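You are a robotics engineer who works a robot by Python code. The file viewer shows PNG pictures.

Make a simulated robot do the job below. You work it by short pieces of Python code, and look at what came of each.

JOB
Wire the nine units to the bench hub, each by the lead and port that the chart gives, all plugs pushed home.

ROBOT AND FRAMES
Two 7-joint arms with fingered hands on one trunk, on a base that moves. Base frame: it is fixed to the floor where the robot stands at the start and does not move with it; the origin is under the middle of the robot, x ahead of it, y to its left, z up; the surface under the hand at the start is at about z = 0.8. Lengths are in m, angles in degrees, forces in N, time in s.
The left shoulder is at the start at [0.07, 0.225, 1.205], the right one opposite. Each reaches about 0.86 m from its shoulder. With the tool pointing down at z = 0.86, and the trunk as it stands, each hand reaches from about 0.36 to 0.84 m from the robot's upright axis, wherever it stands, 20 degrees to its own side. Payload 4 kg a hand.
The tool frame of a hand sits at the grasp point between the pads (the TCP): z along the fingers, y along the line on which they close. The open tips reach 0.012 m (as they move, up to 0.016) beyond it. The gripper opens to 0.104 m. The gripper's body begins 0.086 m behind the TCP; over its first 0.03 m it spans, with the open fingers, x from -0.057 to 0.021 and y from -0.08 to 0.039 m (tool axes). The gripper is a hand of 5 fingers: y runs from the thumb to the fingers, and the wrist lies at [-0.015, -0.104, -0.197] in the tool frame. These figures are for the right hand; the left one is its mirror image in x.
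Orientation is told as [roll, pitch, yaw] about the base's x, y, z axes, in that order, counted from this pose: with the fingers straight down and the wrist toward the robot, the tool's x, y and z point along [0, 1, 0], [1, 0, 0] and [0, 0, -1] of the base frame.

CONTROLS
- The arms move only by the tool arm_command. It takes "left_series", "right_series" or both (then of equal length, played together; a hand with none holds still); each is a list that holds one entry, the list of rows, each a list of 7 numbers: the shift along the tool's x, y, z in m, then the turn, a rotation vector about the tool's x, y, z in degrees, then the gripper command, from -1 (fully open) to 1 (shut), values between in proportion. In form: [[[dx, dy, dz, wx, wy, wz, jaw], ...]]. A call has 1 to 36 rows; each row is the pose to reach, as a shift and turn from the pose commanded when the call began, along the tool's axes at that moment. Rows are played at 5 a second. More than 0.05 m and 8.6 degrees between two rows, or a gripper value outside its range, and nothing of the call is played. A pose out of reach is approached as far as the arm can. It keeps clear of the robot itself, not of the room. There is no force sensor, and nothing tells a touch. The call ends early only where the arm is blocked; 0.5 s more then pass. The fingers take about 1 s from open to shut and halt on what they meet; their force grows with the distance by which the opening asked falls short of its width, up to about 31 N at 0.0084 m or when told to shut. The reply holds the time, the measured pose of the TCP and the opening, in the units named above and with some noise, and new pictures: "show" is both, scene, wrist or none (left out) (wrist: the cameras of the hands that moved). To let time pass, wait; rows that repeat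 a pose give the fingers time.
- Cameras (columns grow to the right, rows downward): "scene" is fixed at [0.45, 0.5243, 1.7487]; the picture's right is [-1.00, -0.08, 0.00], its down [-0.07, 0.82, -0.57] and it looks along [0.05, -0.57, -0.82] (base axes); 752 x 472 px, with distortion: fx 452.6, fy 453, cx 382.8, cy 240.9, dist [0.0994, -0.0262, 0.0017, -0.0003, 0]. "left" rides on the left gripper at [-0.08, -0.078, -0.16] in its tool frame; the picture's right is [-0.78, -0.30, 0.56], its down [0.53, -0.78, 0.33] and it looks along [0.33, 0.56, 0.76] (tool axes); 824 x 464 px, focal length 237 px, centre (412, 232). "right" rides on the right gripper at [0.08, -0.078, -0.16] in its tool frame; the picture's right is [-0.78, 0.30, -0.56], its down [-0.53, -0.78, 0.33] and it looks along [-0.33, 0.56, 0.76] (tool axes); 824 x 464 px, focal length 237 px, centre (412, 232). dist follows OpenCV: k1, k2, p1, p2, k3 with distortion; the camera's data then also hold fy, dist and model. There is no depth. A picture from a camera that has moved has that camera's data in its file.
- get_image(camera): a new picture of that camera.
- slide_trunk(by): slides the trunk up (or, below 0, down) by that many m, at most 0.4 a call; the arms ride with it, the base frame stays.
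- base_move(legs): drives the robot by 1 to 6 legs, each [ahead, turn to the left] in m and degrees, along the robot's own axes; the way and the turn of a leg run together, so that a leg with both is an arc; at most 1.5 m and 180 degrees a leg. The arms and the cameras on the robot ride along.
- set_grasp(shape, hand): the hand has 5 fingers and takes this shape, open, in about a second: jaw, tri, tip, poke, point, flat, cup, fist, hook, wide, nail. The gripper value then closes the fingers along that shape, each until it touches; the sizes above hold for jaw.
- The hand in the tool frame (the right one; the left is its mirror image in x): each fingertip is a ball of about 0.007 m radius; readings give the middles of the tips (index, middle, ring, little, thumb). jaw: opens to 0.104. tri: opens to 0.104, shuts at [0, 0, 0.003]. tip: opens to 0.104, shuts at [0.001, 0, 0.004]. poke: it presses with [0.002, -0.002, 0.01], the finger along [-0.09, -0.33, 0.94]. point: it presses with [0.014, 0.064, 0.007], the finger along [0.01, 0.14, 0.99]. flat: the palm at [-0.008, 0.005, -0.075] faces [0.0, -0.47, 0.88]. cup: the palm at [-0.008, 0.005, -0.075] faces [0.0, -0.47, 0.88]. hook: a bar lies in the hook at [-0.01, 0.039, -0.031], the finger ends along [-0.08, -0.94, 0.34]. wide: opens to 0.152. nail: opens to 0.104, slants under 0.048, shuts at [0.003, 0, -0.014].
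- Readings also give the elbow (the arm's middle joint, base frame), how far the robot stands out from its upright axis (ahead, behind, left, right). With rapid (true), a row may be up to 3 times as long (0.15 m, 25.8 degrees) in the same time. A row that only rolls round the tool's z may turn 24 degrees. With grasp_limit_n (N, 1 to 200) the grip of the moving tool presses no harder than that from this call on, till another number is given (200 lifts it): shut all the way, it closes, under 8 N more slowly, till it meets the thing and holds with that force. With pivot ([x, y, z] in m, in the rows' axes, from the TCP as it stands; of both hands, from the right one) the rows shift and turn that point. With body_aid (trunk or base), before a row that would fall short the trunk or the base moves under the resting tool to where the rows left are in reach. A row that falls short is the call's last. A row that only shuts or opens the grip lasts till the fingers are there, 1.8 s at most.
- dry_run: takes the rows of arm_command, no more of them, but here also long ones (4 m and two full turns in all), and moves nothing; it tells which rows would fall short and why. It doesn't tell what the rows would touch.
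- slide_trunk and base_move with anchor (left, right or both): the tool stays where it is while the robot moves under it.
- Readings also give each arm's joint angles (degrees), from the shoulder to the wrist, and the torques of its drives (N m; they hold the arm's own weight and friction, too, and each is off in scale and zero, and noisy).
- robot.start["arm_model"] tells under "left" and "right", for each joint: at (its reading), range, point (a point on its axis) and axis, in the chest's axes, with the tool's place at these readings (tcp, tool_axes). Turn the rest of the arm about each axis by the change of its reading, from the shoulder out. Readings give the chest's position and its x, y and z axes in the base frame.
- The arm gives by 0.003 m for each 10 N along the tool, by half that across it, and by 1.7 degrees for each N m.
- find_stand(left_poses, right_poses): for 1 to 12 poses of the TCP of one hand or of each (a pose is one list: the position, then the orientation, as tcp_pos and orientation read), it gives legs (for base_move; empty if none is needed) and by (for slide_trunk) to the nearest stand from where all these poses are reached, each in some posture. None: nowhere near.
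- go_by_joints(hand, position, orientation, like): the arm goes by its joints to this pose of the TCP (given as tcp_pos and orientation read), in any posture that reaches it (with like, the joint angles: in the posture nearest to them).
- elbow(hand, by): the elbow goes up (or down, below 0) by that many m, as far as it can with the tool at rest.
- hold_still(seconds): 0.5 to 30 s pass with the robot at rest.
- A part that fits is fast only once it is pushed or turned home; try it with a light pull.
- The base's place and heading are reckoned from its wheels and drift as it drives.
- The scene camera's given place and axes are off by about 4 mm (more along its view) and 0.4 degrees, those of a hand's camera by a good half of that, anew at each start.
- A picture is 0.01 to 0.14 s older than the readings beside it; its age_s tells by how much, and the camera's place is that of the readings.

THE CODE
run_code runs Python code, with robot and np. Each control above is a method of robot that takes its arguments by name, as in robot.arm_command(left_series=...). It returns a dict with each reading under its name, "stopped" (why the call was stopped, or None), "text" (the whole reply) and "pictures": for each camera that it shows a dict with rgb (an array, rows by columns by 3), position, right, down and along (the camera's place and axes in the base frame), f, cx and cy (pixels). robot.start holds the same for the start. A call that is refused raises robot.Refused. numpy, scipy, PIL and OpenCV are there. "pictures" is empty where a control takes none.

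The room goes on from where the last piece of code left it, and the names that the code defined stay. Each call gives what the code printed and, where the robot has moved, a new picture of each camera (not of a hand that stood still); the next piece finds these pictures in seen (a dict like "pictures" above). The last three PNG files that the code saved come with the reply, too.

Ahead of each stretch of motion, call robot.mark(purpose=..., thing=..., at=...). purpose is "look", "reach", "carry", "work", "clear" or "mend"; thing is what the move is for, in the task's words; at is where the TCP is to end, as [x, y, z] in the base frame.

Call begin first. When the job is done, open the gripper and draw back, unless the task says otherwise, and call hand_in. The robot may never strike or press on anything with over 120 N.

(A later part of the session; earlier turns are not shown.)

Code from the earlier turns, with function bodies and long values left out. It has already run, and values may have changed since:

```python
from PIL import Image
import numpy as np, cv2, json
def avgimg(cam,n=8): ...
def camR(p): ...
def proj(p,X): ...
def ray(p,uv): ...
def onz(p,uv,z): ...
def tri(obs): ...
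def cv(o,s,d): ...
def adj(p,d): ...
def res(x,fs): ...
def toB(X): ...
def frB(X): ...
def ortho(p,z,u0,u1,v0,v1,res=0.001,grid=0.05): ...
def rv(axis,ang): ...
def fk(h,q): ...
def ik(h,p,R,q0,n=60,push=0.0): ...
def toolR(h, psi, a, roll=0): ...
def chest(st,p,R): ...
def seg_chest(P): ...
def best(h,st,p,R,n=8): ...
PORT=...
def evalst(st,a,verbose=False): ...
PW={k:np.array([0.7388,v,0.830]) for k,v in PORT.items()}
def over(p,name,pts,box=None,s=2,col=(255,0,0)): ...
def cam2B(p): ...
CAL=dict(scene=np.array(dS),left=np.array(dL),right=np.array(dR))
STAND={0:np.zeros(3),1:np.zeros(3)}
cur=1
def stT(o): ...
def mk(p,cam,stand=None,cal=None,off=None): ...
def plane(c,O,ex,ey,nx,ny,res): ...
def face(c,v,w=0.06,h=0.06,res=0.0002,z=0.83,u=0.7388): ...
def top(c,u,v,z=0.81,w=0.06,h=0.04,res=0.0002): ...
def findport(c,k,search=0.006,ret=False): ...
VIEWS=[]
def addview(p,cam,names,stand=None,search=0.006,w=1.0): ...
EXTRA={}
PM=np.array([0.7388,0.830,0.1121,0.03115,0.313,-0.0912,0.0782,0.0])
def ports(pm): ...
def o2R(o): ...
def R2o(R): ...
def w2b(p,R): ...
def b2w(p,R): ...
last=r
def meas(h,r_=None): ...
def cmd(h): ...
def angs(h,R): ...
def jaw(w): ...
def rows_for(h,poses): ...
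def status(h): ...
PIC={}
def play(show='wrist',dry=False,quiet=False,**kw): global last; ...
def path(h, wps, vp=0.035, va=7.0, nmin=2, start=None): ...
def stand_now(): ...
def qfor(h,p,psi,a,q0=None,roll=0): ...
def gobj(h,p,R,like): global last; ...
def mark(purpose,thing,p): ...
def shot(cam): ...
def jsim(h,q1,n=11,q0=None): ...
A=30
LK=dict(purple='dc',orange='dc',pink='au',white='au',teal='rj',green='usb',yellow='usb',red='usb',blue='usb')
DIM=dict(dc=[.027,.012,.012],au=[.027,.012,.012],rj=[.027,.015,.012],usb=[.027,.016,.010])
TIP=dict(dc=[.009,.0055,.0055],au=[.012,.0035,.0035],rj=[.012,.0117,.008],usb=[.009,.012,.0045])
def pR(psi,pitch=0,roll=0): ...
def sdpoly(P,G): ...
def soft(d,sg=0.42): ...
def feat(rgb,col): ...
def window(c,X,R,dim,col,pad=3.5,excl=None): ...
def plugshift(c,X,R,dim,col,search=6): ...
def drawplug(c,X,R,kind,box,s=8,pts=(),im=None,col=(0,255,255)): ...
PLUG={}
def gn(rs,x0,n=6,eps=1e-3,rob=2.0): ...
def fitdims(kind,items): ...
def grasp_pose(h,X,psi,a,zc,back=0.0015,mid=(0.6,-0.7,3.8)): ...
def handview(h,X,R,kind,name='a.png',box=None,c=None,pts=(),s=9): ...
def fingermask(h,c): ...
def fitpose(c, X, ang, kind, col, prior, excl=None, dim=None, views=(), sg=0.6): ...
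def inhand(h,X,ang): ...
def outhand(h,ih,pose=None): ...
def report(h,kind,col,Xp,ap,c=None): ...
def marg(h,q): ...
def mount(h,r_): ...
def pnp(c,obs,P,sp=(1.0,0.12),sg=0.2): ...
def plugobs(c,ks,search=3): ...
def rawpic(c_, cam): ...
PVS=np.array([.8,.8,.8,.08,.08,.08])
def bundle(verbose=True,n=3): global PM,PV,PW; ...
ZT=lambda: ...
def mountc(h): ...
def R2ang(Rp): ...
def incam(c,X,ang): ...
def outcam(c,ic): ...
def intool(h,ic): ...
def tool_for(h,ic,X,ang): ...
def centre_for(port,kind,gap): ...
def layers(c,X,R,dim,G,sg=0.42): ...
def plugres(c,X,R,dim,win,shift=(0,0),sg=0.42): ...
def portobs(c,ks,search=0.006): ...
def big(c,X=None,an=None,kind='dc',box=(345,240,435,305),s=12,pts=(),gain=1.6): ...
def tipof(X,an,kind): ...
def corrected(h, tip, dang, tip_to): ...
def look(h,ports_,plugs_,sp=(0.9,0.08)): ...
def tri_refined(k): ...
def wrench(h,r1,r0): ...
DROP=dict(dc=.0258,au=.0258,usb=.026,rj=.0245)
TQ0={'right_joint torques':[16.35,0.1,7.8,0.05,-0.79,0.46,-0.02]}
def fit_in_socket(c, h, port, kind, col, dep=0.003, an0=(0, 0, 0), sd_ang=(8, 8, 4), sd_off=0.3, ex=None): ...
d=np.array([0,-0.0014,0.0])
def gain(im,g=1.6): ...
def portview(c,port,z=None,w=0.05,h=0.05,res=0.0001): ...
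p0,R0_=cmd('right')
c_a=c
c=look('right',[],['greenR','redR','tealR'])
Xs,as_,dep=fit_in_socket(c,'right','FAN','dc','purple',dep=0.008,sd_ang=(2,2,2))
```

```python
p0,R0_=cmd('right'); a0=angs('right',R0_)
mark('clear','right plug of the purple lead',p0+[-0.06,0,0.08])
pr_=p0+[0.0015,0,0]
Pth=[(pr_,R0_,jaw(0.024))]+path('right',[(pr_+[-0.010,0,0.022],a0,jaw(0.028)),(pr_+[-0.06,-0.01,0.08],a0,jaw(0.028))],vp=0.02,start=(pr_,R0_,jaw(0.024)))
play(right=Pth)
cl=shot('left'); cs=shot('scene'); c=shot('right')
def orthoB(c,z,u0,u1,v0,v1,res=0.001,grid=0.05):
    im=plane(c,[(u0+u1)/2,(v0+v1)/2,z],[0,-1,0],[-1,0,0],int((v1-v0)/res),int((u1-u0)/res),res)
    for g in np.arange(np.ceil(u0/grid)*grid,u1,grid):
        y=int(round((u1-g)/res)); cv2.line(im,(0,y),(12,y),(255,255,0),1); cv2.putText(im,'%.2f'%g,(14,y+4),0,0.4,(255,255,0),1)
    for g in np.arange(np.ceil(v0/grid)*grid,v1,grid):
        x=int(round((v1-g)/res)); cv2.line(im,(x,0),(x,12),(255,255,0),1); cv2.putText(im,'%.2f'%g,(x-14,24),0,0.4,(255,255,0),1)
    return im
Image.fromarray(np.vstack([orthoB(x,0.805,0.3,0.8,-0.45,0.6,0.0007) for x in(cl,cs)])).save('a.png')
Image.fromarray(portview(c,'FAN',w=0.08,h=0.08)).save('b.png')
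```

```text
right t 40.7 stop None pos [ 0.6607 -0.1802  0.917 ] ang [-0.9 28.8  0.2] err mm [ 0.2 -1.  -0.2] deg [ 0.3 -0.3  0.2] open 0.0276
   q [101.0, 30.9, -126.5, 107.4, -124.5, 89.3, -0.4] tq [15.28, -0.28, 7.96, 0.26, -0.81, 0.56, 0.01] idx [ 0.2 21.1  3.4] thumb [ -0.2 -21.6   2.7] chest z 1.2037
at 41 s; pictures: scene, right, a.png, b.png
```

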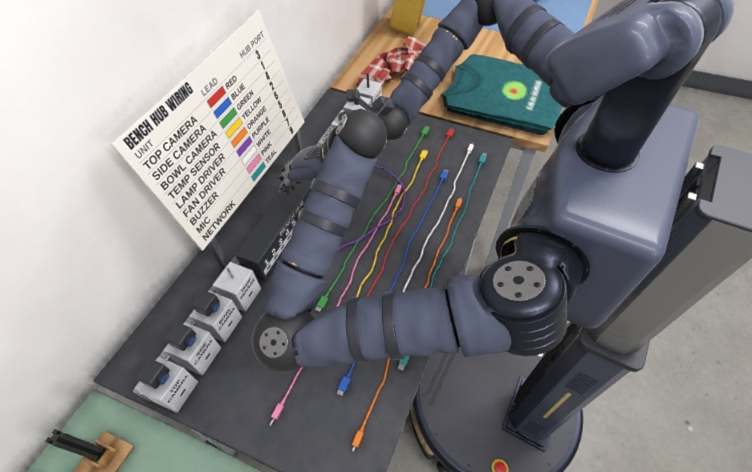

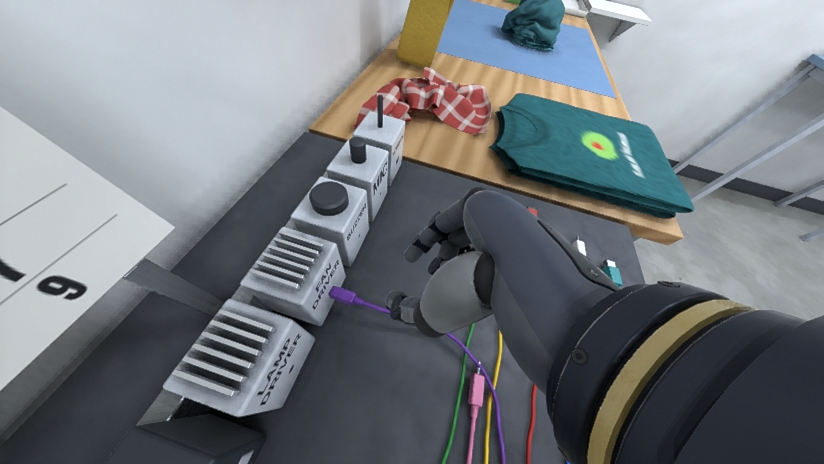

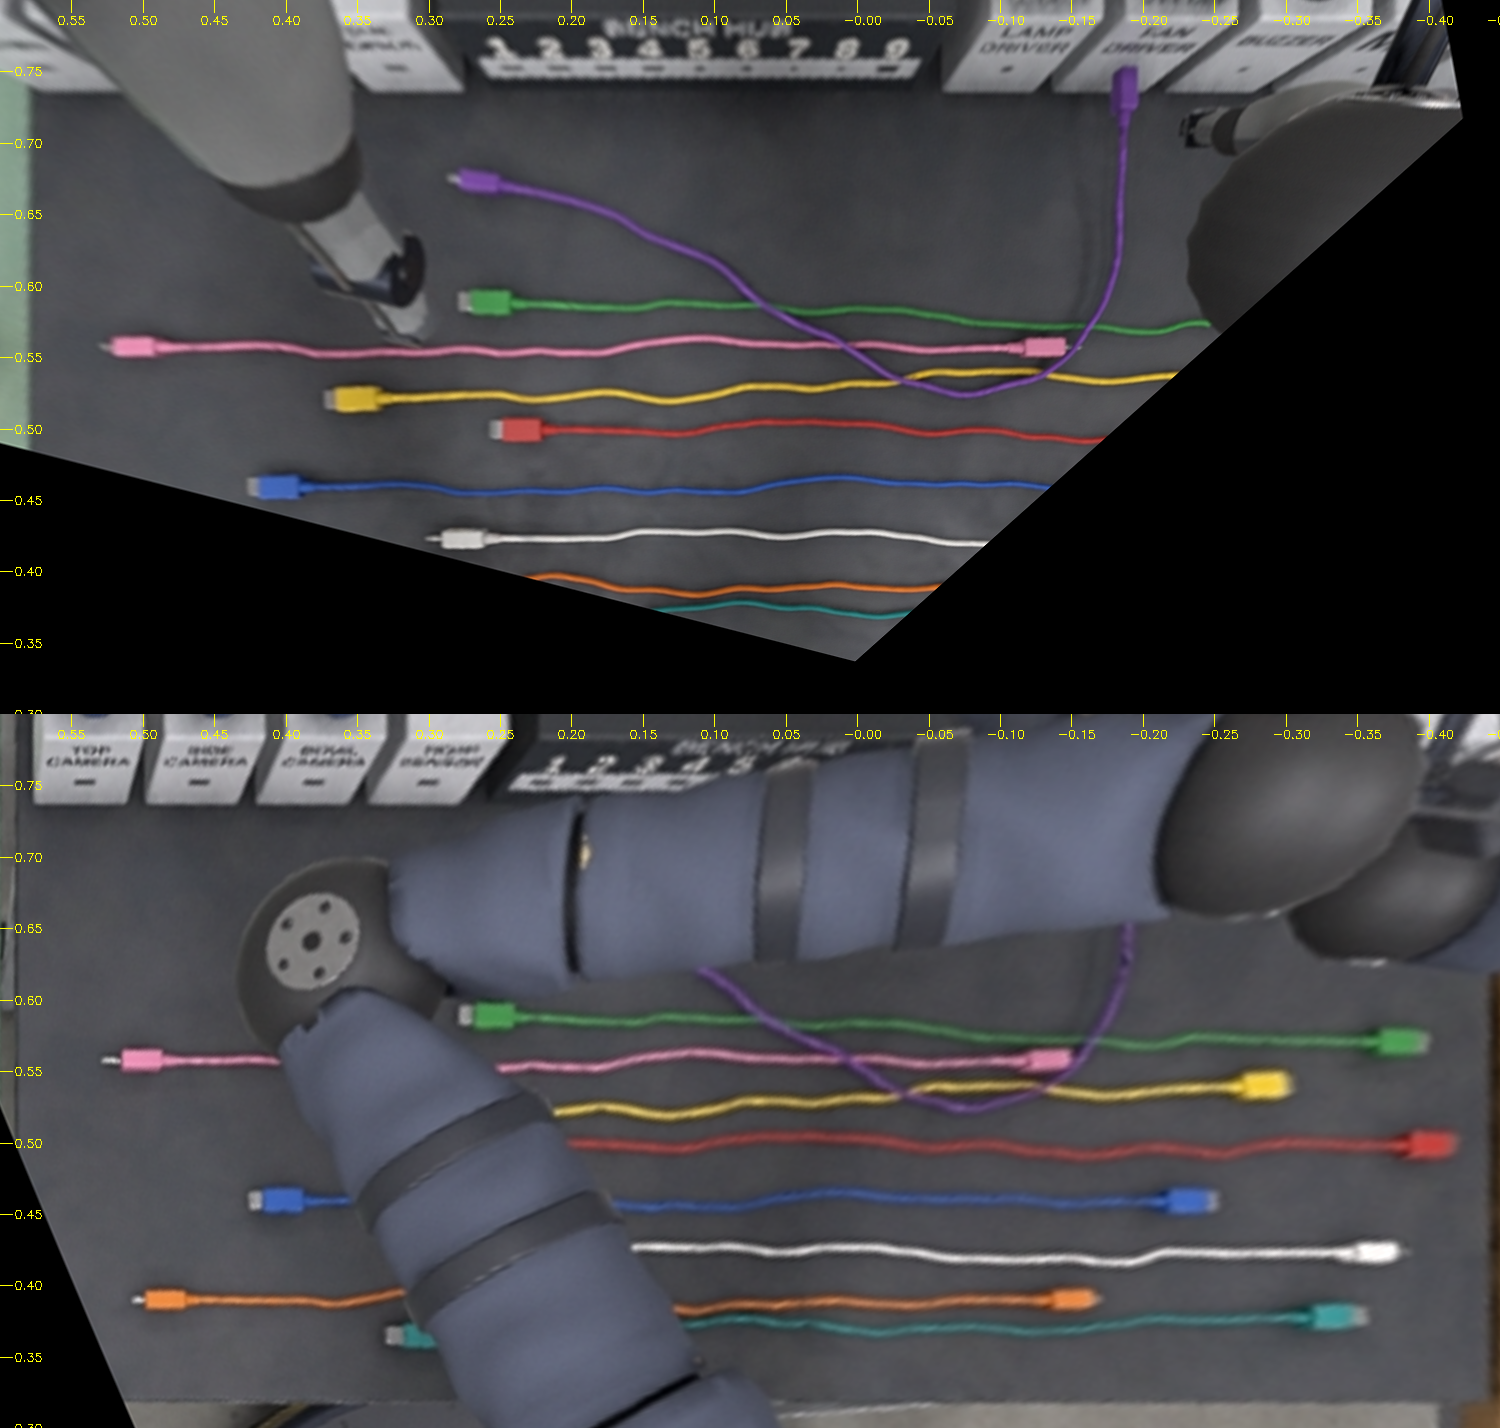

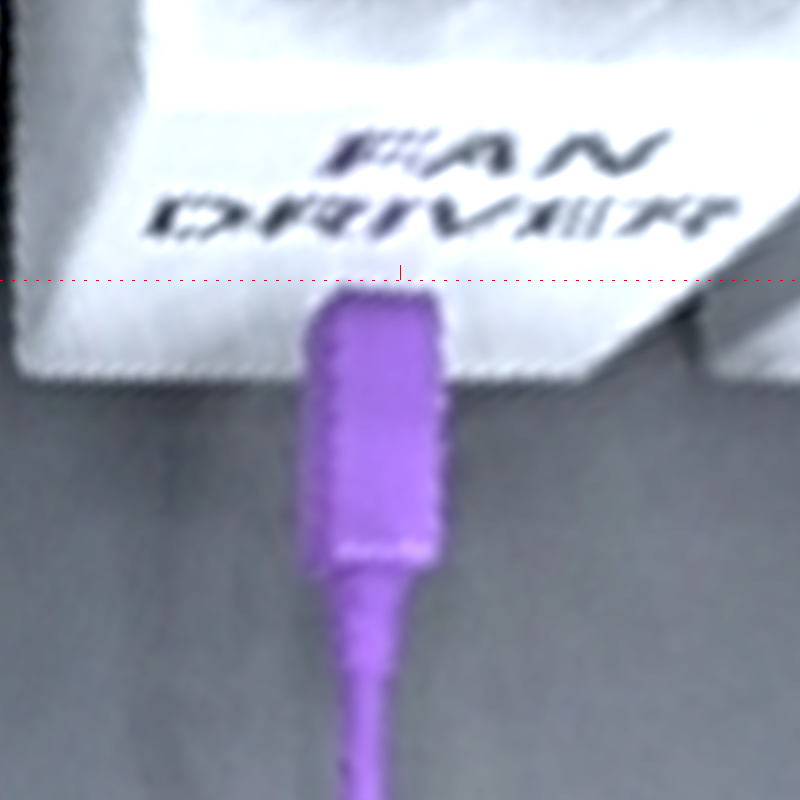

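```python
PLUG['purpleR']['moved']=True; PLUG['purpleL']['moved']=True
def locate(c,col,uv0,psi0,excl=None,views=(),sd=8):
    kind=LK[col]; X0=np.array([uv0[0],uv0[1],PM[1]-DROP[kind]])
    f=plugshift(c,X0,pR(psi0),DIM[kind],col,search=6)
    if f is not None: X0=onz(c,f[0],X0[2])
    X,an,s_,rms=fitpose(c,X0,(psi0,0,0),kind,col,[sd,sd,0.01,15,0.01,0.01],excl,views=views); print(col,np.round(X,4),np.round(an[0],1),np.round(s_[[0,1,3]],2),round(rms,3)); return X,an
Xl,al=locate(cl,'purple',(0.674,0.263),84)
for pp,psi in(((0.50,0.52,0.98),55),((0.52,0.50,0.96),70)):
    q,e,P=qfor('left',pp,psi,30); print(np.round(q),e,marg('left',q)); jsim('left',q)
Pth=path('right',[((0.63,0.05,0.93),(38,A),jaw(0.028)),((0.672,0.258,0.85),(al[0]-5,A),jaw(0.028))],vp=0.04)
d=play(right=Pth,dry=True)
```

```text
purple [0.6717 0.2631 0.8055] 81.7 [0.3  0.17 0.75] 0.046
[ 119.   68. -137.  126.  -99.  114.   35.] 0.00021359598341925696 1.0
0.0 tcp [0.59 0.17 1.1 ] wrist [0.49 0.2  1.29] elbow [0.5  0.46 1.13] [-95.  -0.   0.]
0.1 tcp [0.65 0.13 1.14] wrist [0.49 0.19 1.28] elbow [0.49 0.48 1.15] [-104.    3.   22.]
0.2 tcp [0.68 0.09 1.19] wrist [0.5  0.2  1.27] elbow [0.49 0.49 1.17] [-122.   -6.   43.]
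0.3 tcp [0.67 0.05 1.23] wrist [0.5  0.2  1.25] elbow [0.48 0.51 1.19] [-160.  -36.   52.]
0.4 tcp [0.63 0.03 1.23] wrist [0.51 0.22 1.23] elbow [0.47 0.52 1.21] [161. -65.  41.]
0.5 tcp [0.58 0.02 1.18] wrist [0.52 0.24 1.22] elbow [0.45 0.54 1.23] [140. -73.  20.]
0.6 tcp [0.54 0.06 1.1 ] wrist [0.52 0.26 1.2 ] elbow [0.44 0.55 1.24] [124. -66.  -3.]
0.7 tcp [0.52 0.14 1.02] wrist [0.53 0.28 1.19] elbow [0.42 0.57 1.25] [105. -48. -21.]
0.8 tcp [0.51 0.26 0.96] wrist [0.53 0.31 1.17] elbow [0.4  0.58 1.25] [ 81. -20. -26.]
0.9 tcp [0.51 0.4  0.94] wrist [0.53 0.34 1.16] elbow [0.38 0.6  1.26] [ 62.   8. -17.]
1.0 tcp [0.5  0.52 0.98] wrist [0.52 0.37 1.14] elbow [0.36 0.61 1.26] [55. 30. -0.]
[ 113.   58. -134.  113.  -87.  109.   46.] 0.00011856419876993906 5.8
0.0 tcp [0.59 0.17 1.1 ] wrist [0.49 0.2  1.29] elbow [0.5  0.46 1.13] [-95.  -0.   0.]
0.1 tcp [0.65 0.12 1.13] wrist [0.5  0.19 1.28] elbow [0.49 0.47 1.15] [-103.    5.   20.]
0.2 tcp [0.69 0.08 1.17] wrist [0.51 0.19 1.26] elbow [0.49 0.48 1.17] [-117.   -0.   39.]
0.3 tcp [0.68 0.04 1.21] wrist [0.52 0.19 1.24] elbow [0.49 0.49 1.18] [-147.  -22.   52.]
0.4 tcp [0.65 0.01 1.21] wrist [0.53 0.2  1.22] elbow [0.48 0.51 1.2 ] [173. -51.  48.]
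0.5 tcp [0.61 0.01 1.17] wrist [0.54 0.22 1.21] elbow [0.47 0.52 1.21] [148. -63.  30.]
0.6 tcp [0.57 0.03 1.09] wrist [0.56 0.24 1.19] elbow [0.46 0.53 1.23] [131. -60.  10.]
0.7 tcp [0.54 0.11 1.01] wrist [0.57 0.26 1.17] elbow [0.45 0.54 1.24] [115. -46.  -7.]
0.8 tcp [0.53 0.23 0.94] wrist [0.57 0.29 1.15] elbow [0.44 0.55 1.25] [ 96. -22. -16.]
0.9 tcp [0.53 0.37 0.92] wrist [0.58 0.32 1.14] elbow [0.42 0.56 1.26] [ 79.   5. -13.]
1.0 tcp [0.52 0.5  0.96] wrist [0.58 0.36 1.12] elbow [0.41 0.58 1.26] [70. 30. -0.]
13 rows: every row is in reach
right fingertips at the last pose, as now bent (base frame): [[0.74, 0.023, 0.847], [0.701, 0.009, 0.887], [0.689, -0.006, 0.886], [0.681, -0.016, 0.886], [0.703, 0.046, 0.847]]
at 41 s; pictures: scene
```

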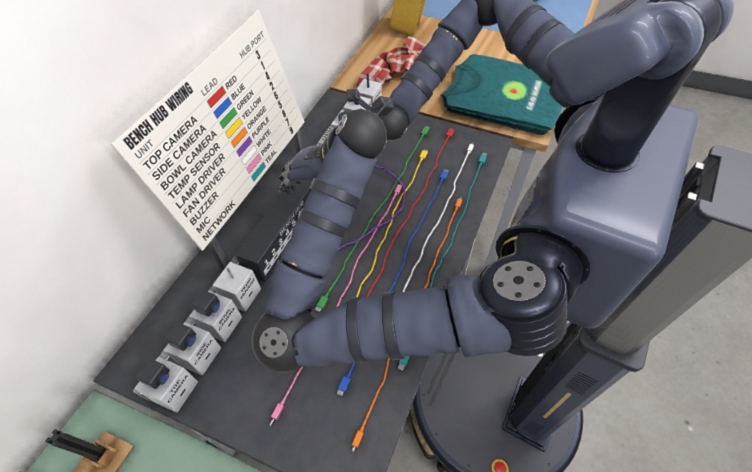

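```python
pp=(0.52,0.52,0.97); q,e,P=qfor('left',pp,65,30)
mark('clear','left hand, making room over the hub',pp)
try:
    gobj('left',pp,toolR('left',65,30),q)
except robot.Refused as e_: print('refused',e_)
```

```text
left t 46.3 stop None pos [0.5196 0.5213 0.9694] ang [65.2 29.9  0.2] err mm [-0.4  1.3 -0.6] deg [-0.   0.2  0.2] open 0.1035
   q [115.3, 62.8, -134.7, 116.0, -92.6, 111.7, 39.0] tq [12.21, -3.6, 7.19, 0.74, -0.23, 1.31, -0.18] idx [-5.9 57.5  3. ] thumb [  0.2 -58.7   2.6] chest z 1.2038
at 46 s; pictures: scene, left
```

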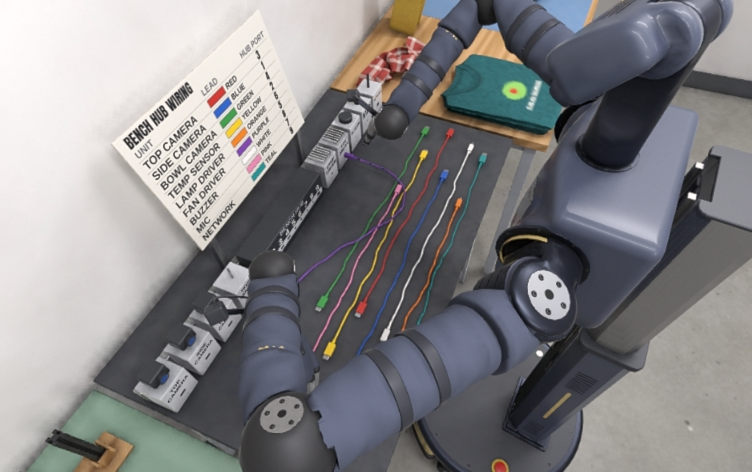

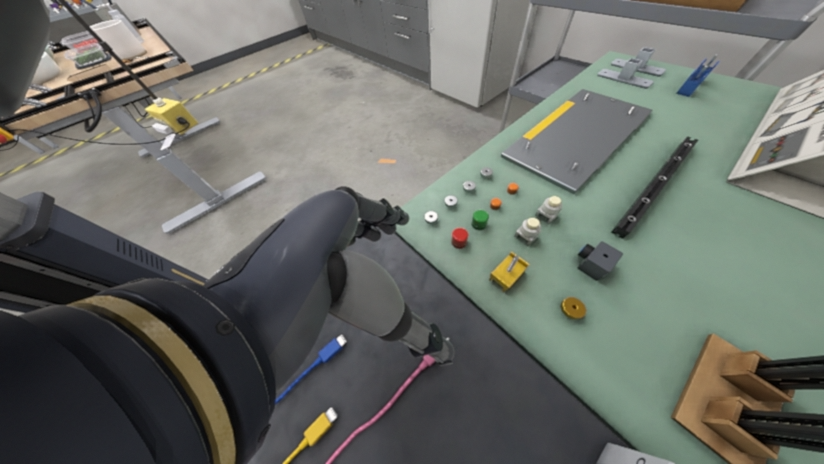

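```python
Lpark=seen['left']
MID={'right':(0.7,0.6,3.2),'left':(0.7,0.6,3.2)}; DPSI={'right':4.,'left':-4.}
def gpose(h,X,psi,a,back=0.003,zt=0.0108):
    R=toolR(h,psi-DPSI[h],a); m=np.array(MID[h])*1e-3*[1 if h=='right' else -1,1,1]
    g=np.array([X[0],X[1],0])-back*pR(psi)[:,0]-R@m; g[2]=PM[1]-0.0310+zt; return g,(psi-DPSI[h],a)
g,ga=gpose('right',Xl,al[0],A); print(g,ga)
mark('reach','left plug of the purple lead',g)
Pth=path('right',[((0.63,0.05,0.93),(38,A),jaw(0.028)),(g+[-0.005,-0.02,0.065],(ga[0]-4,A),jaw(0.028)),(g+[0,0,0.025],ga,jaw(0.028))],vp=0.04)
d=play(right=Pth,dry=True)
if 'every row' in d['text']:
    play(right=Pth)
    c=look('right',['p2','p3','p4','p5','p6','TEMP','BOWL','SIDE','TOP'],['greenL'])
    Xl,al=locate(c,'purple',Xl,al[0],fingermask('right',c)); handview('right',Xl,pR(*al),'dc',c=c)
```

```text
[0.67021638 0.25814308 0.81112933] (np.float64(77.68150102623567), 30)
14 rows: every row is in reach
right fingertips at the last pose, as now bent (base frame): [[0.738, 0.024, 0.833], [0.7, 0.009, 0.873], [0.688, -0.006, 0.872], [0.68, -0.016, 0.872], [0.701, 0.046, 0.834]]
right t 49.6 stop None pos [0.6704 0.2573 0.8367] ang [78.  30.1  0. ] err mm [ 0.2 -0.9  0.6] deg [ 0.1 -0.   0.3] open 0.0276
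   q [73.8, -4.4, -108.2, 77.2, -152.6, 55.0, -52.0] tq [14.99, -2.33, 9.6, 1.87, -1.14, -0.06, -0.02] idx [ 0.2 21.1  3.4] thumb [ -0.2 -21.6   2.7] chest z 1.2054
pnp ['p2', 'p4', 'p5', 'p6', 'TEMP', 'BOWL', 'SIDE', 'TOP', 'greenL'] [ 3.07  0.06  1.11 -0.02 -0.04 -0.06] [0.22 0.31 0.11] 4.61
purple [0.6716 0.2628 0.8055] 81.4 [0.07 0.06 0.36] 0.053
tips [0.6914 0.2547 0.8339] [0.6495 0.2629 0.8343]
at 50 s; pictures: scene, right, a.png
```

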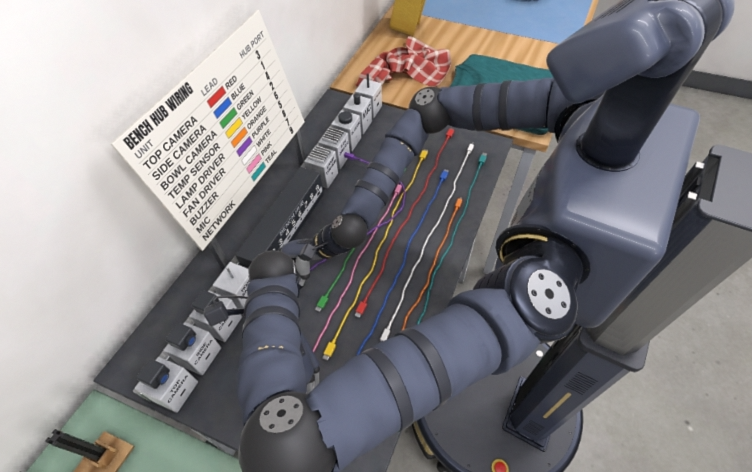

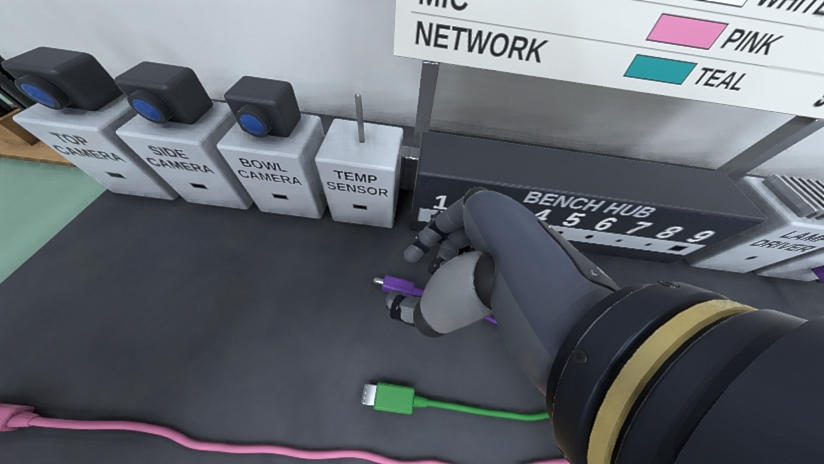

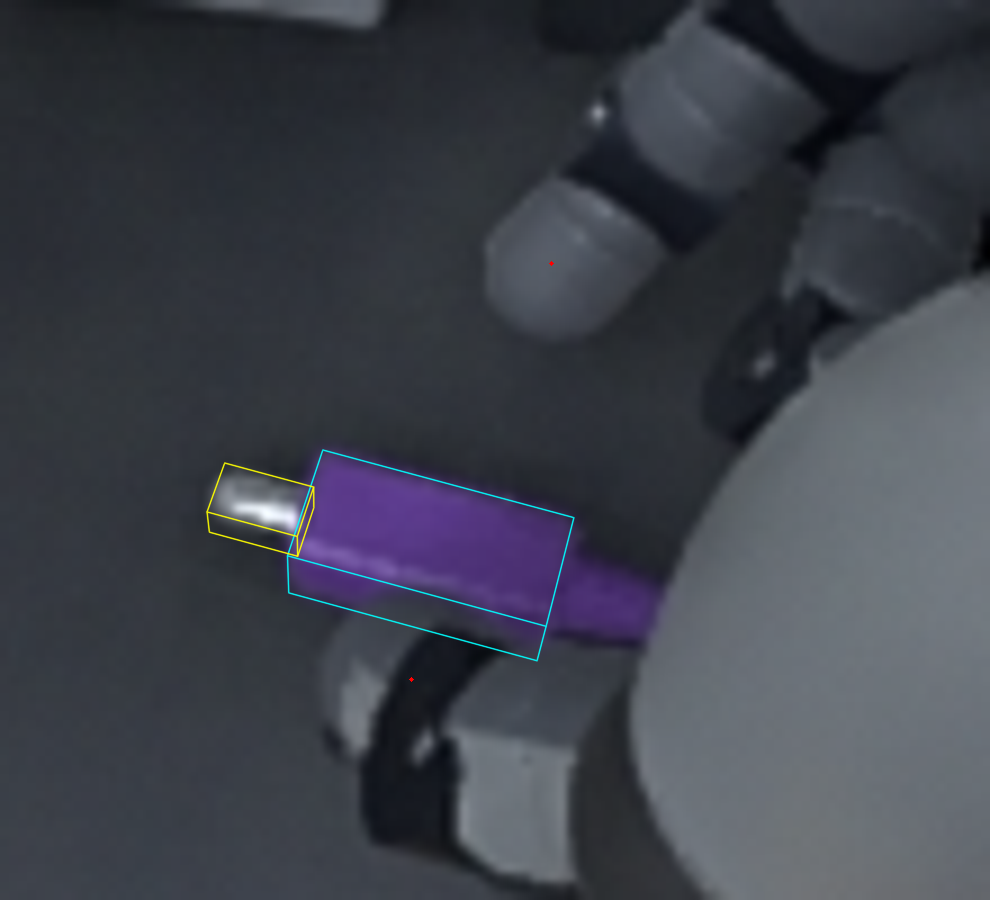

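```python
HP=np.array([(400,250),(440,205),(470,186),(505,193),(560,235),(615,283),(680,282),(830,318),(830,470),(558,470),(547,395),(495,318),(430,338),(385,315),(385,290)],np.float32)
def hidden(h,uv,m=7):
    if h=='scene': return False
    x=uv[0] if h=='right' else 824-uv[0]; return cv2.pointPolygonTest(HP,(float(x),float(uv[1])),True)>-m
USED={'FAN'}
def autoobs(h,c,skip=(),maxd=0.5):
    ps=[]
    for k in PW:
        if k in USED or k in skip: continue
        d=PW[k]-c['position']; n=np.linalg.norm(d)
        if d@c['along']<0.05 or n>maxd or d[0]/n<0.09 or hidden(h,proj(c,PW[k])[0]): continue
        ps.append(k)
    pl=[k for k,P_ in PLUG.items() if not P_.get('moved') and k not in skip and P_['col']!='white' and (P_['X']-c['position'])@c['along']>0.05 and np.linalg.norm(P_['X']-c['position'])<maxd and not hidden(h,proj(c,P_['X'])[0],18)]
    return {**portobs(c,ps),**plugobs(c,pl)}
def look(h,skip=(),sp=(1.0,0.08),add=False,fresh=True,maxd=0.5):
    c0=shot(h) if fresh else mk(PIC[h],h); o=autoobs(h,c0,skip,maxd); P={**PW,**{k:v['X'] for k,v in PLUG.items()}}; c=c0; drop=[]
    while o:
        c,x,sd,rms=pnp(c0,o,P,sp=sp); e={k:np.linalg.norm(proj(c,P[k])[0]-o[k]) for k in o}; w=max(e,key=e.get)
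        if e[w]<0.6: print('pnp',list(o),'drop',drop,np.round(x,2),np.round(sd[:3],2),round(rms,2)); break
        del o[w]; drop.append(w); c=c0
    if add: VIEWS.append(dict(p=PIC[h],cam=h,stand=cur,obs=o,w=1.))
    return c
for k in('orangeL',): VIEWS[7]['obs'].pop(k,None)
# plug landmarks: height from the measured drop instead of half the guessed thickness
_src=None
def zprior(k,pm): return pm[1]-DROP[LK[PLUG[k]['col']]]
import types
def bundle(verbose=True,n=2):
    global PM,PW,PV
    sk=[s_ for s_ in STAND if s_>0]; ek=list(EXTRA); ns=len(sk)
    def unpack(x):
        cal=dict(scene=x[0:6],left=x[6:12],right=x[12:18]); st_={0:np.zeros(3)}; st_.update({s_:x[18+3*i:21+3*i] for i,s_ in enumerate(sk)})
        j=18+3*ns; pm=x[j:j+8]*1e-3; ex={k:x[j+8+3*i:j+11+3*i]*1e-3 for i,k in enumerate(ek)}
        return cal,st_,pm,ex,x[j+8+3*len(ek):].reshape(-1,6)
    cache={}
    def rs(x,show=False):
        cal,st_,pm,ex,pv=unpack(x); P={**ports(pm),**ex}; r=[]
        for vi,(V,d) in enumerate(zip(VIEWS,pv)):
            ks=list(V['obs']); r+=list(d/PVS*(20 if V['cam']=='scene' else 1))
            if not ks: continue
            key=(vi,(cal[V['cam']]+d).tobytes(),st_[V['stand']].tobytes())
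            if key not in cache: cache[key]=mk(V['p'],V['cam'],cal=cal[V['cam']]+d,off=st_[V['stand']])
            e=proj(cache[key],[P[k] for k in ks])-np.array([V['obs'][k] for k in ks])
            sg=np.array([0.15 if k in PORT else (0.25 if k in PLUG else 0.6) for k in ks])[:,None]/V['w']
            r+=list((e/sg).ravel())
            if show and vi>=len(VIEWS)-4: print(vi,V['cam'],V['stand'],len(ks),'rms',np.round(np.sqrt((e**2).mean()),2),'max',ks[np.abs(e).max(1).argmax()],np.round(np.abs(e).max(),2),np.round(d,2))
        r+=list(cal['scene']/[4,4,8,.4,.4,.4])+list(cal['left']/[2.5,2.5,4,.25,.25,.25])+list(cal['right']/[2.5,2.5,4,.25,.25,.25])
        for s_ in sk: r+=list(st_[s_]/[10,10,1])
        for k in ek:
            if k in PLUG: r.append((ex[k][2]-zprior(k,pm))/0.001)
        r.append((pm[1]-0.8308)/0.001)
        return np.array(r)
    x0=np.r_[CAL['scene'],CAL['left'],CAL['right'],np.array([STAND[s_] for s_ in sk]).ravel(),PM*1e3,np.array([EXTRA[k] for k in ek]).ravel()*1e3,np.zeros(6*len(VIEWS))]
    x,sd=gn(rs,x0,n)
    cal,st_,pm,ex,pv=unpack(x); CAL.update(cal); STAND.update(st_); PM=pm; EXTRA.update(ex); PW=ports(pm); PV=pv
    for k in PLUG:
        if k in EXTRA and not PLUG[k].get('moved'): PLUG[k]['X']=EXTRA[k].copy()
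    if verbose:
        rs(x,True); print({k:np.round(v,2).tolist() for k,v in cal.items()},{k:np.round(v,2).tolist() for k,v in st_.items()},np.round(pm*1e3,2).tolist())
PIC['left']=Lpark; look('left',add=True,fresh=False,skip=('pinkL',))
c=look('right',add=True,fresh=False); bundle()
c=look('right',fresh=False)
Xl,al=locate(c,'purple',Xl,al[0],fingermask('right',c))
def truetool(h,c): t,Rm=mountc(h); R=camR(c)@Rm.T; return c['position']-R@t,R
print(truetool('right',c)[0]-cmd('right')[0], [round((PM[1]-tri_refined(k)[0][2])*1e3,1) for k in('purpleR','greenL','greenR','redL','yellowR','tealL')])
Image.fromarray(np.vstack([face(c,0.43,0.33,0.05,0.0002,PM[1],PM[0]),face(c,0.03,0.33,0.05,0.0002,PM[1],PM[0])])).save('a.png')
Image.fromarray(top(c,*PLUG['greenL']['X'][:2],z=0.808,w=0.06,h=0.04,res=0.00006)).save('b.png')
```

```text
pnp ['yellowL', 'blueL'] drop [] [-1.76  3.28 -2.04 -0.12 -0.05  0.03] [0.55 0.7  0.78] 0.12
pnp ['p6', 'p7', 'p8', 'p9', 'TEMP', 'BOWL', 'SIDE', 'TOP', 'LAMP'] drop ['greenL'] [ 2.51  0.03  1.21  0.    0.02 -0.06] [0.22 0.32 0.08] 0.04
10 right 1 8 rms 0.05 max orangeR 0.11 [ 0.76 -0.32  0.91  0.02  0.01  0.03]
11 right 1 6 rms 0.09 max FAN 0.19 [-0.77  0.   -0.87 -0.06  0.04  0.05]
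12 left 1 2 rms 0.04 max yellowL 0.07 [-0.18  0.13 -0.18 -0.02 -0.01  0.01]
13 right 1 9 rms 0.04 max SIDE 0.07 [ 0.19  0.21  0.87 -0.01  0.01 -0.05]
{'scene': [0.12, 2.43, -0.39, -0.14, -0.58, 0.07], 'left': [0.49, 1.01, -1.63, 0.02, 0.47, -0.17], 'right': [0.27, 0.44, -0.66, -0.08, 0.08, -0.16]} {0: [0.0, 0.0, 0.0], 1: [-1.24, -0.02, -0.24]} [738.3, 830.83, 109.88, 31.07, 311.41, -93.51, 78.2, -0.58]
pnp ['p6', 'p7', 'p8', 'p9', 'TEMP', 'BOWL', 'SIDE', 'TOP', 'LAMP'] drop ['greenL'] [ 0.19  0.23  0.87 -0.01  0.01 -0.05] [0.22 0.32 0.08] 0.04
purple [0.6715 0.2645 0.805 ] 81.2 [0.07 0.06 0.36] 0.053
[-2.92798494e-05  1.16593947e-03  1.16095861e-04] [np.float64(26.0), np.float64(25.9), np.float64(26.1), np.float64(25.9), np.float64(26.3), np.float64(24.0)]
at 50 s; pictures: a.png, b.png
```

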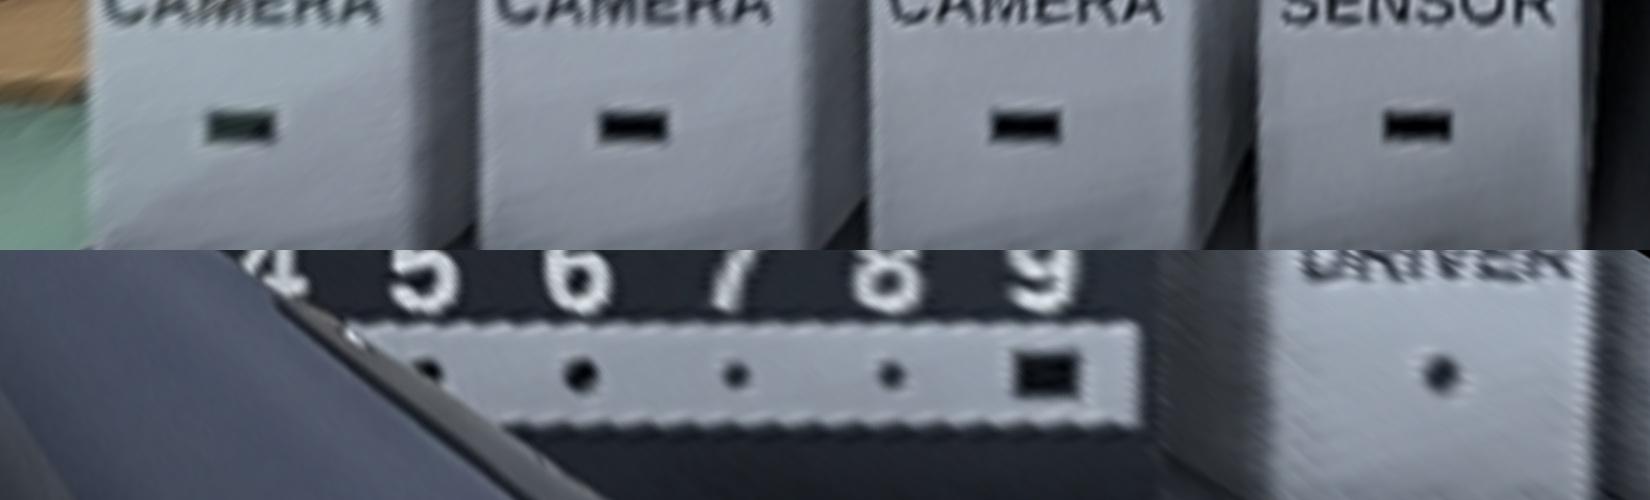

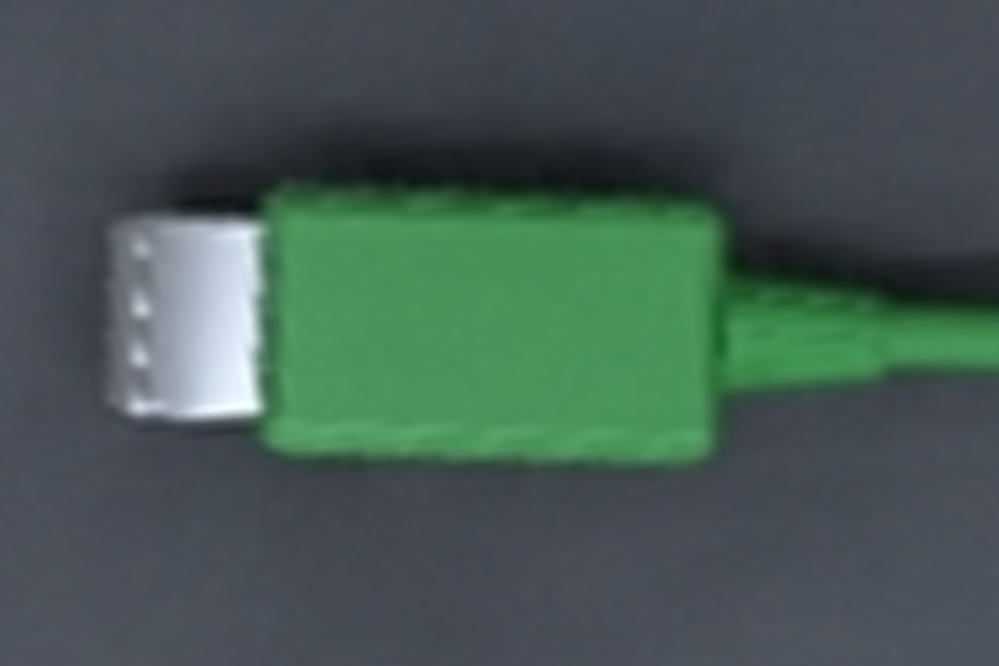

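```python
DIM.update(usb=[.027,.0158,.008],dc=[.027,.0117,.010],au=[.027,.0118,.0095],rj=[.0265,.015,.011]); TIP['usb'][0]=0.0095; PLUG['greenL']['psi']=87.5
DROP.update(dc=.026,au=.026,usb=.0261,rj=.0243)
def descend(h,X,psi,a,c,w_open,back=0.003,zt=0.0108,comp=0.7):
    g,ga=gpose(h,X,psi,a,back,zt); e=truetool(h,c)[0]-cmd(h)[0]; g[:2]-=comp*e[:2]
    Pth=path(h,[(g+[0,0,0.003],ga,jaw(w_open))],vp=0.014,nmin=2)+[(g,toolR(h,*ga),jaw(w_open))]
    return g,ga,Pth
g,ga,Pth=descend('right',Xl,al[0],A,c,0.028); Rg=toolR('right',*ga)
play(right=Pth+[(g,Rg,jaw(0.028))],quiet=False)
play(right=[(g,Rg,jaw(0.017)),(g,Rg,1.0),(g,Rg,1.0)],grasp_limit_n=13)
c=look('right'); cg=c
c,o=report('right','dc','purple',Xl,al,c); IC=incam(c,*o[0]); print(np.round(intool('right',IC)[0]*1e3,1),'true-cmd',np.round((truetool('right',c)[0]-cmd('right')[0])*1e3,1))
Image.fromarray(np.vstack([big(c),big(c,*o[0])])).save('a.png')
```

```text
right t 50.9 stop None pos [0.6695 0.2581 0.813 ] ang [77.3 30.2  0. ] err mm [-0.4 -0.6  2.4] deg [ 0.2 -0.   0.1] open 0.0279
   q [65.1, -3.9, -101.4, 73.7, -159.2, 55.9, -58.0] tq [13.04, -3.05, 7.58, 2.36, -0.67, -0.22, -0.05] idx [ 0.2 21.1  3.4] thumb [ -0.2 -21.6   2.7] chest z 1.2055
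right t 52.0 stop None pos [0.6697 0.2581 0.8133] ang [77.3 30.2  0. ] err mm [-0.2 -0.7  2.7] deg [ 0.2 -0.   0.1] open 0.0017
   q [65.1, -3.9, -101.3, 73.8, -159.2, 55.9, -58.0] tq [13.14, -3.3, 7.07, 2.44, -0.16, -0.11, -0.22] idx [0.2 8.4 5.4] thumb [  0.7 -15.3   3.6] chest z 1.2054
pnp ['p5', 'p6', 'p7', 'p8', 'p9', 'TEMP', 'BOWL', 'SIDE', 'TOP', 'LAMP'] drop ['greenL'] [ 0.72  0.17 -0.33 -0.   -0.03  0.12] [0.18 0.29 0.07] 0.03
pred [0.6715 0.2645 0.805 ] [81.2  0.  -0. ]
   [0.6685 0.2658 0.805 ] [79.4, -0.0, -0.0] [0.1 0.1 0.  0.5 0.  0. ] 0.061
   [0.6717 0.266  0.7992] [81.2, -6.0, -0.0] [0.1 0.  0.2 0.  1.2 0. ] 0.056
   [0.6693 0.2657 0.8036] [77.6, -5.7, -2.6] [0.2 0.6 1.4 0.9 1.7 1.1] 0.054
[ 1.3 -3.5  9. ] true-cmd [0.7 0.8 1.5]
at 52 s; pictures: scene, right, a.png
```

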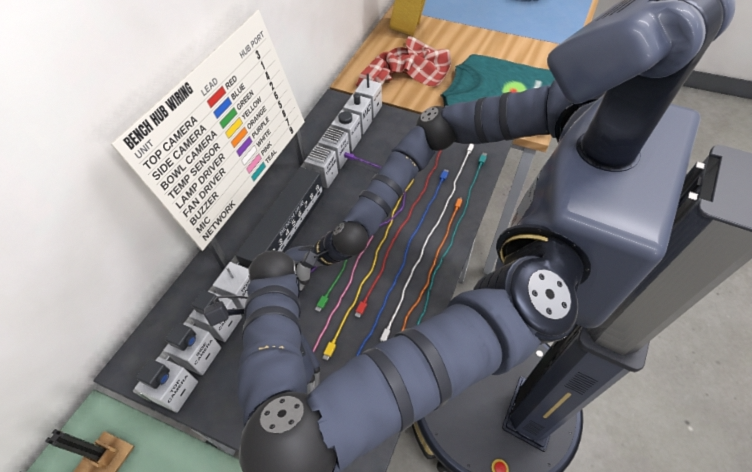

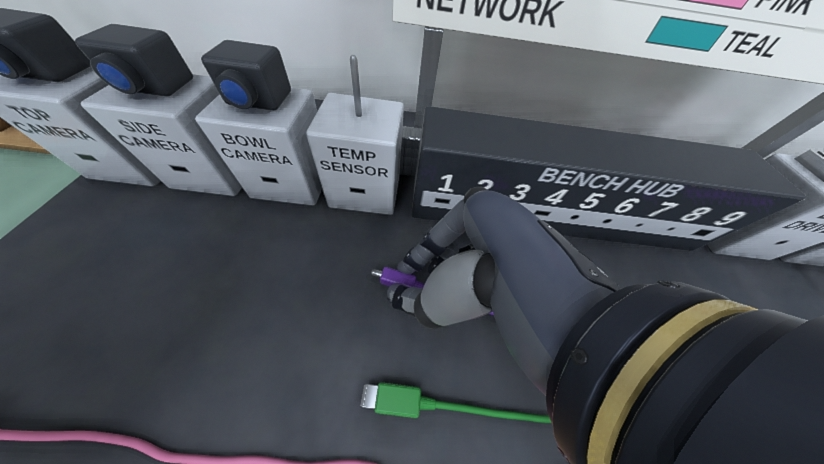

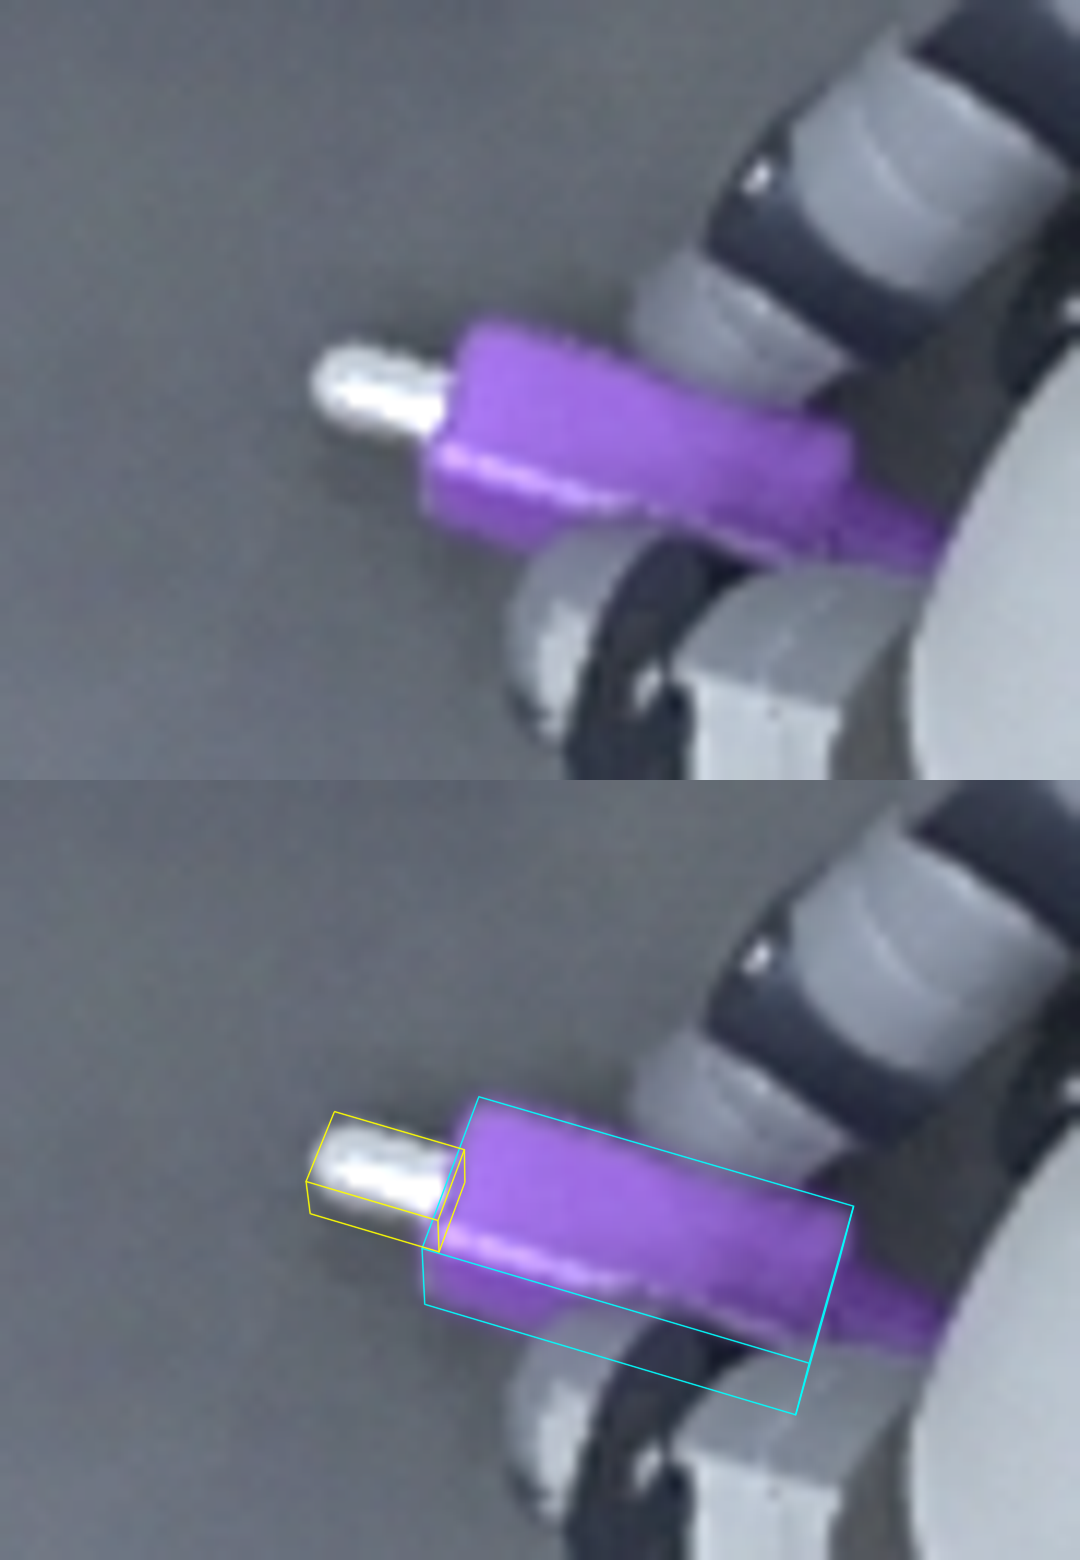

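```python
mark('carry','left plug of the purple lead',PW['p5']-[0.04,0,-0.005])
play(right=[(g+[0,0,0.0015],Rg,1.0),(g+[0,0,0.0015],Rg,1.0)])
c=look('right'); c1=c
c,o=report('right','dc','purple',o[0][0],o[0][1],c); IC=incam(c,*o[0]); print(np.round(intool('right',IC)[0]*1e3,1),'true-cmd',np.round((truetool('right',c)[0]-cmd('right')[0])*1e3,1))
play(right=path('right',[(g+[-0.008,-0.004,0.025],ga,1)],vp=0.01))
c=look('right')
c,o=report('right','dc','purple',*outcam(c,IC),c); print('true-cmd',np.round((truetool('right',c)[0]-cmd('right')[0])*1e3,1))
Image.fromarray(np.vstack([big(c1,*outcam(c1,IC),s=10,gain=1.2),big(c,*outcam(c,IC),s=10,gain=1.2)])).save('a.png')
```

```text
right t 53.0 stop None pos [0.6691 0.2582 0.8129] ang [77.3 30.1  0.1] err mm [-0.9 -0.6  0.8] deg [0.1 0.1 0.1] open 0.0046
   q [63.2, -3.6, -99.0, 73.8, -160.4, 56.6, -60.1] tq [14.1, -3.49, 8.15, 3.13, -0.54, -0.18, -0.08] idx [1.7 7.6 5.7] thumb [  1.1 -14.4   3.4] chest z 1.207
pnp ['p5', 'p6', 'p7', 'p8', 'p9', 'TEMP', 'BOWL', 'SIDE', 'TOP', 'LAMP'] drop ['greenL'] [-0.55  1.52  0.02 -0.03 -0.03 -0.01] [0.18 0.3  0.07] 0.04
pred [0.6685 0.2658 0.805 ] [79.4 -0.  -0. ]
   [0.6681 0.2656 0.805 ] [80.4, -0.0, -0.0] [0.1 0.1 0.  0.4 0.  0. ] 0.06
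   [0.6684 0.2655 0.8045] [79.4, -3.8, -0.0] [0.1 0.  0.2 0.  0.9 0. ] 0.054
   [0.6684 0.2655 0.8048] [78.8, -4.4, -3.4] [0.2 0.6 1.3 0.8 1.6 1.2] 0.051
[ 1.3 -3.   8.5] true-cmd [-0.   0.9 -0.4]
right t 54.5 stop None pos [0.662  0.2555 0.8363] ang [77.3 30.1  0.1] err mm [0.1 0.8 0.7] deg [0.1 0.1 0.1] open 0.0038
   q [63.8, -1.7, -96.3, 79.2, -159.9, 60.8, -61.7] tq [15.01, -4.27, 10.02, 2.86, -0.96, -0.29, -0.07] idx [1.7 7.6 5.7] thumb [  1.1 -14.4   3.4] chest z 1.2066
pnp ['p6', 'p7', 'p8', 'p9', 'TEMP', 'BOWL', 'SIDE', 'TOP', 'LAMP', 'greenL'] drop [] [-1.19 -0.28  0.51 -0.02 -0.04  0.04] [0.17 0.32 0.08] 0.12
pred [0.6605 0.2621 0.8286] [80.5  0.   0.1]
   [0.6604 0.2622 0.8286] [80.7, 0.0, 0.1] [0.1 0.1 0.  0.4 0.  0. ] 0.062
   [0.6605 0.2621 0.8285] [80.5, -2.4, 0.1] [0.1 0.  0.2 0.  0.8 0. ] 0.058
   [0.6595 0.262  0.8309] [81.2, 0.5, -6.4] [0.2 0.5 1.3 0.7 1.5 1.2] 0.053
true-cmd [ 0.3  1.4 -0.4]
at 55 s; pictures: scene, right, a.png
```

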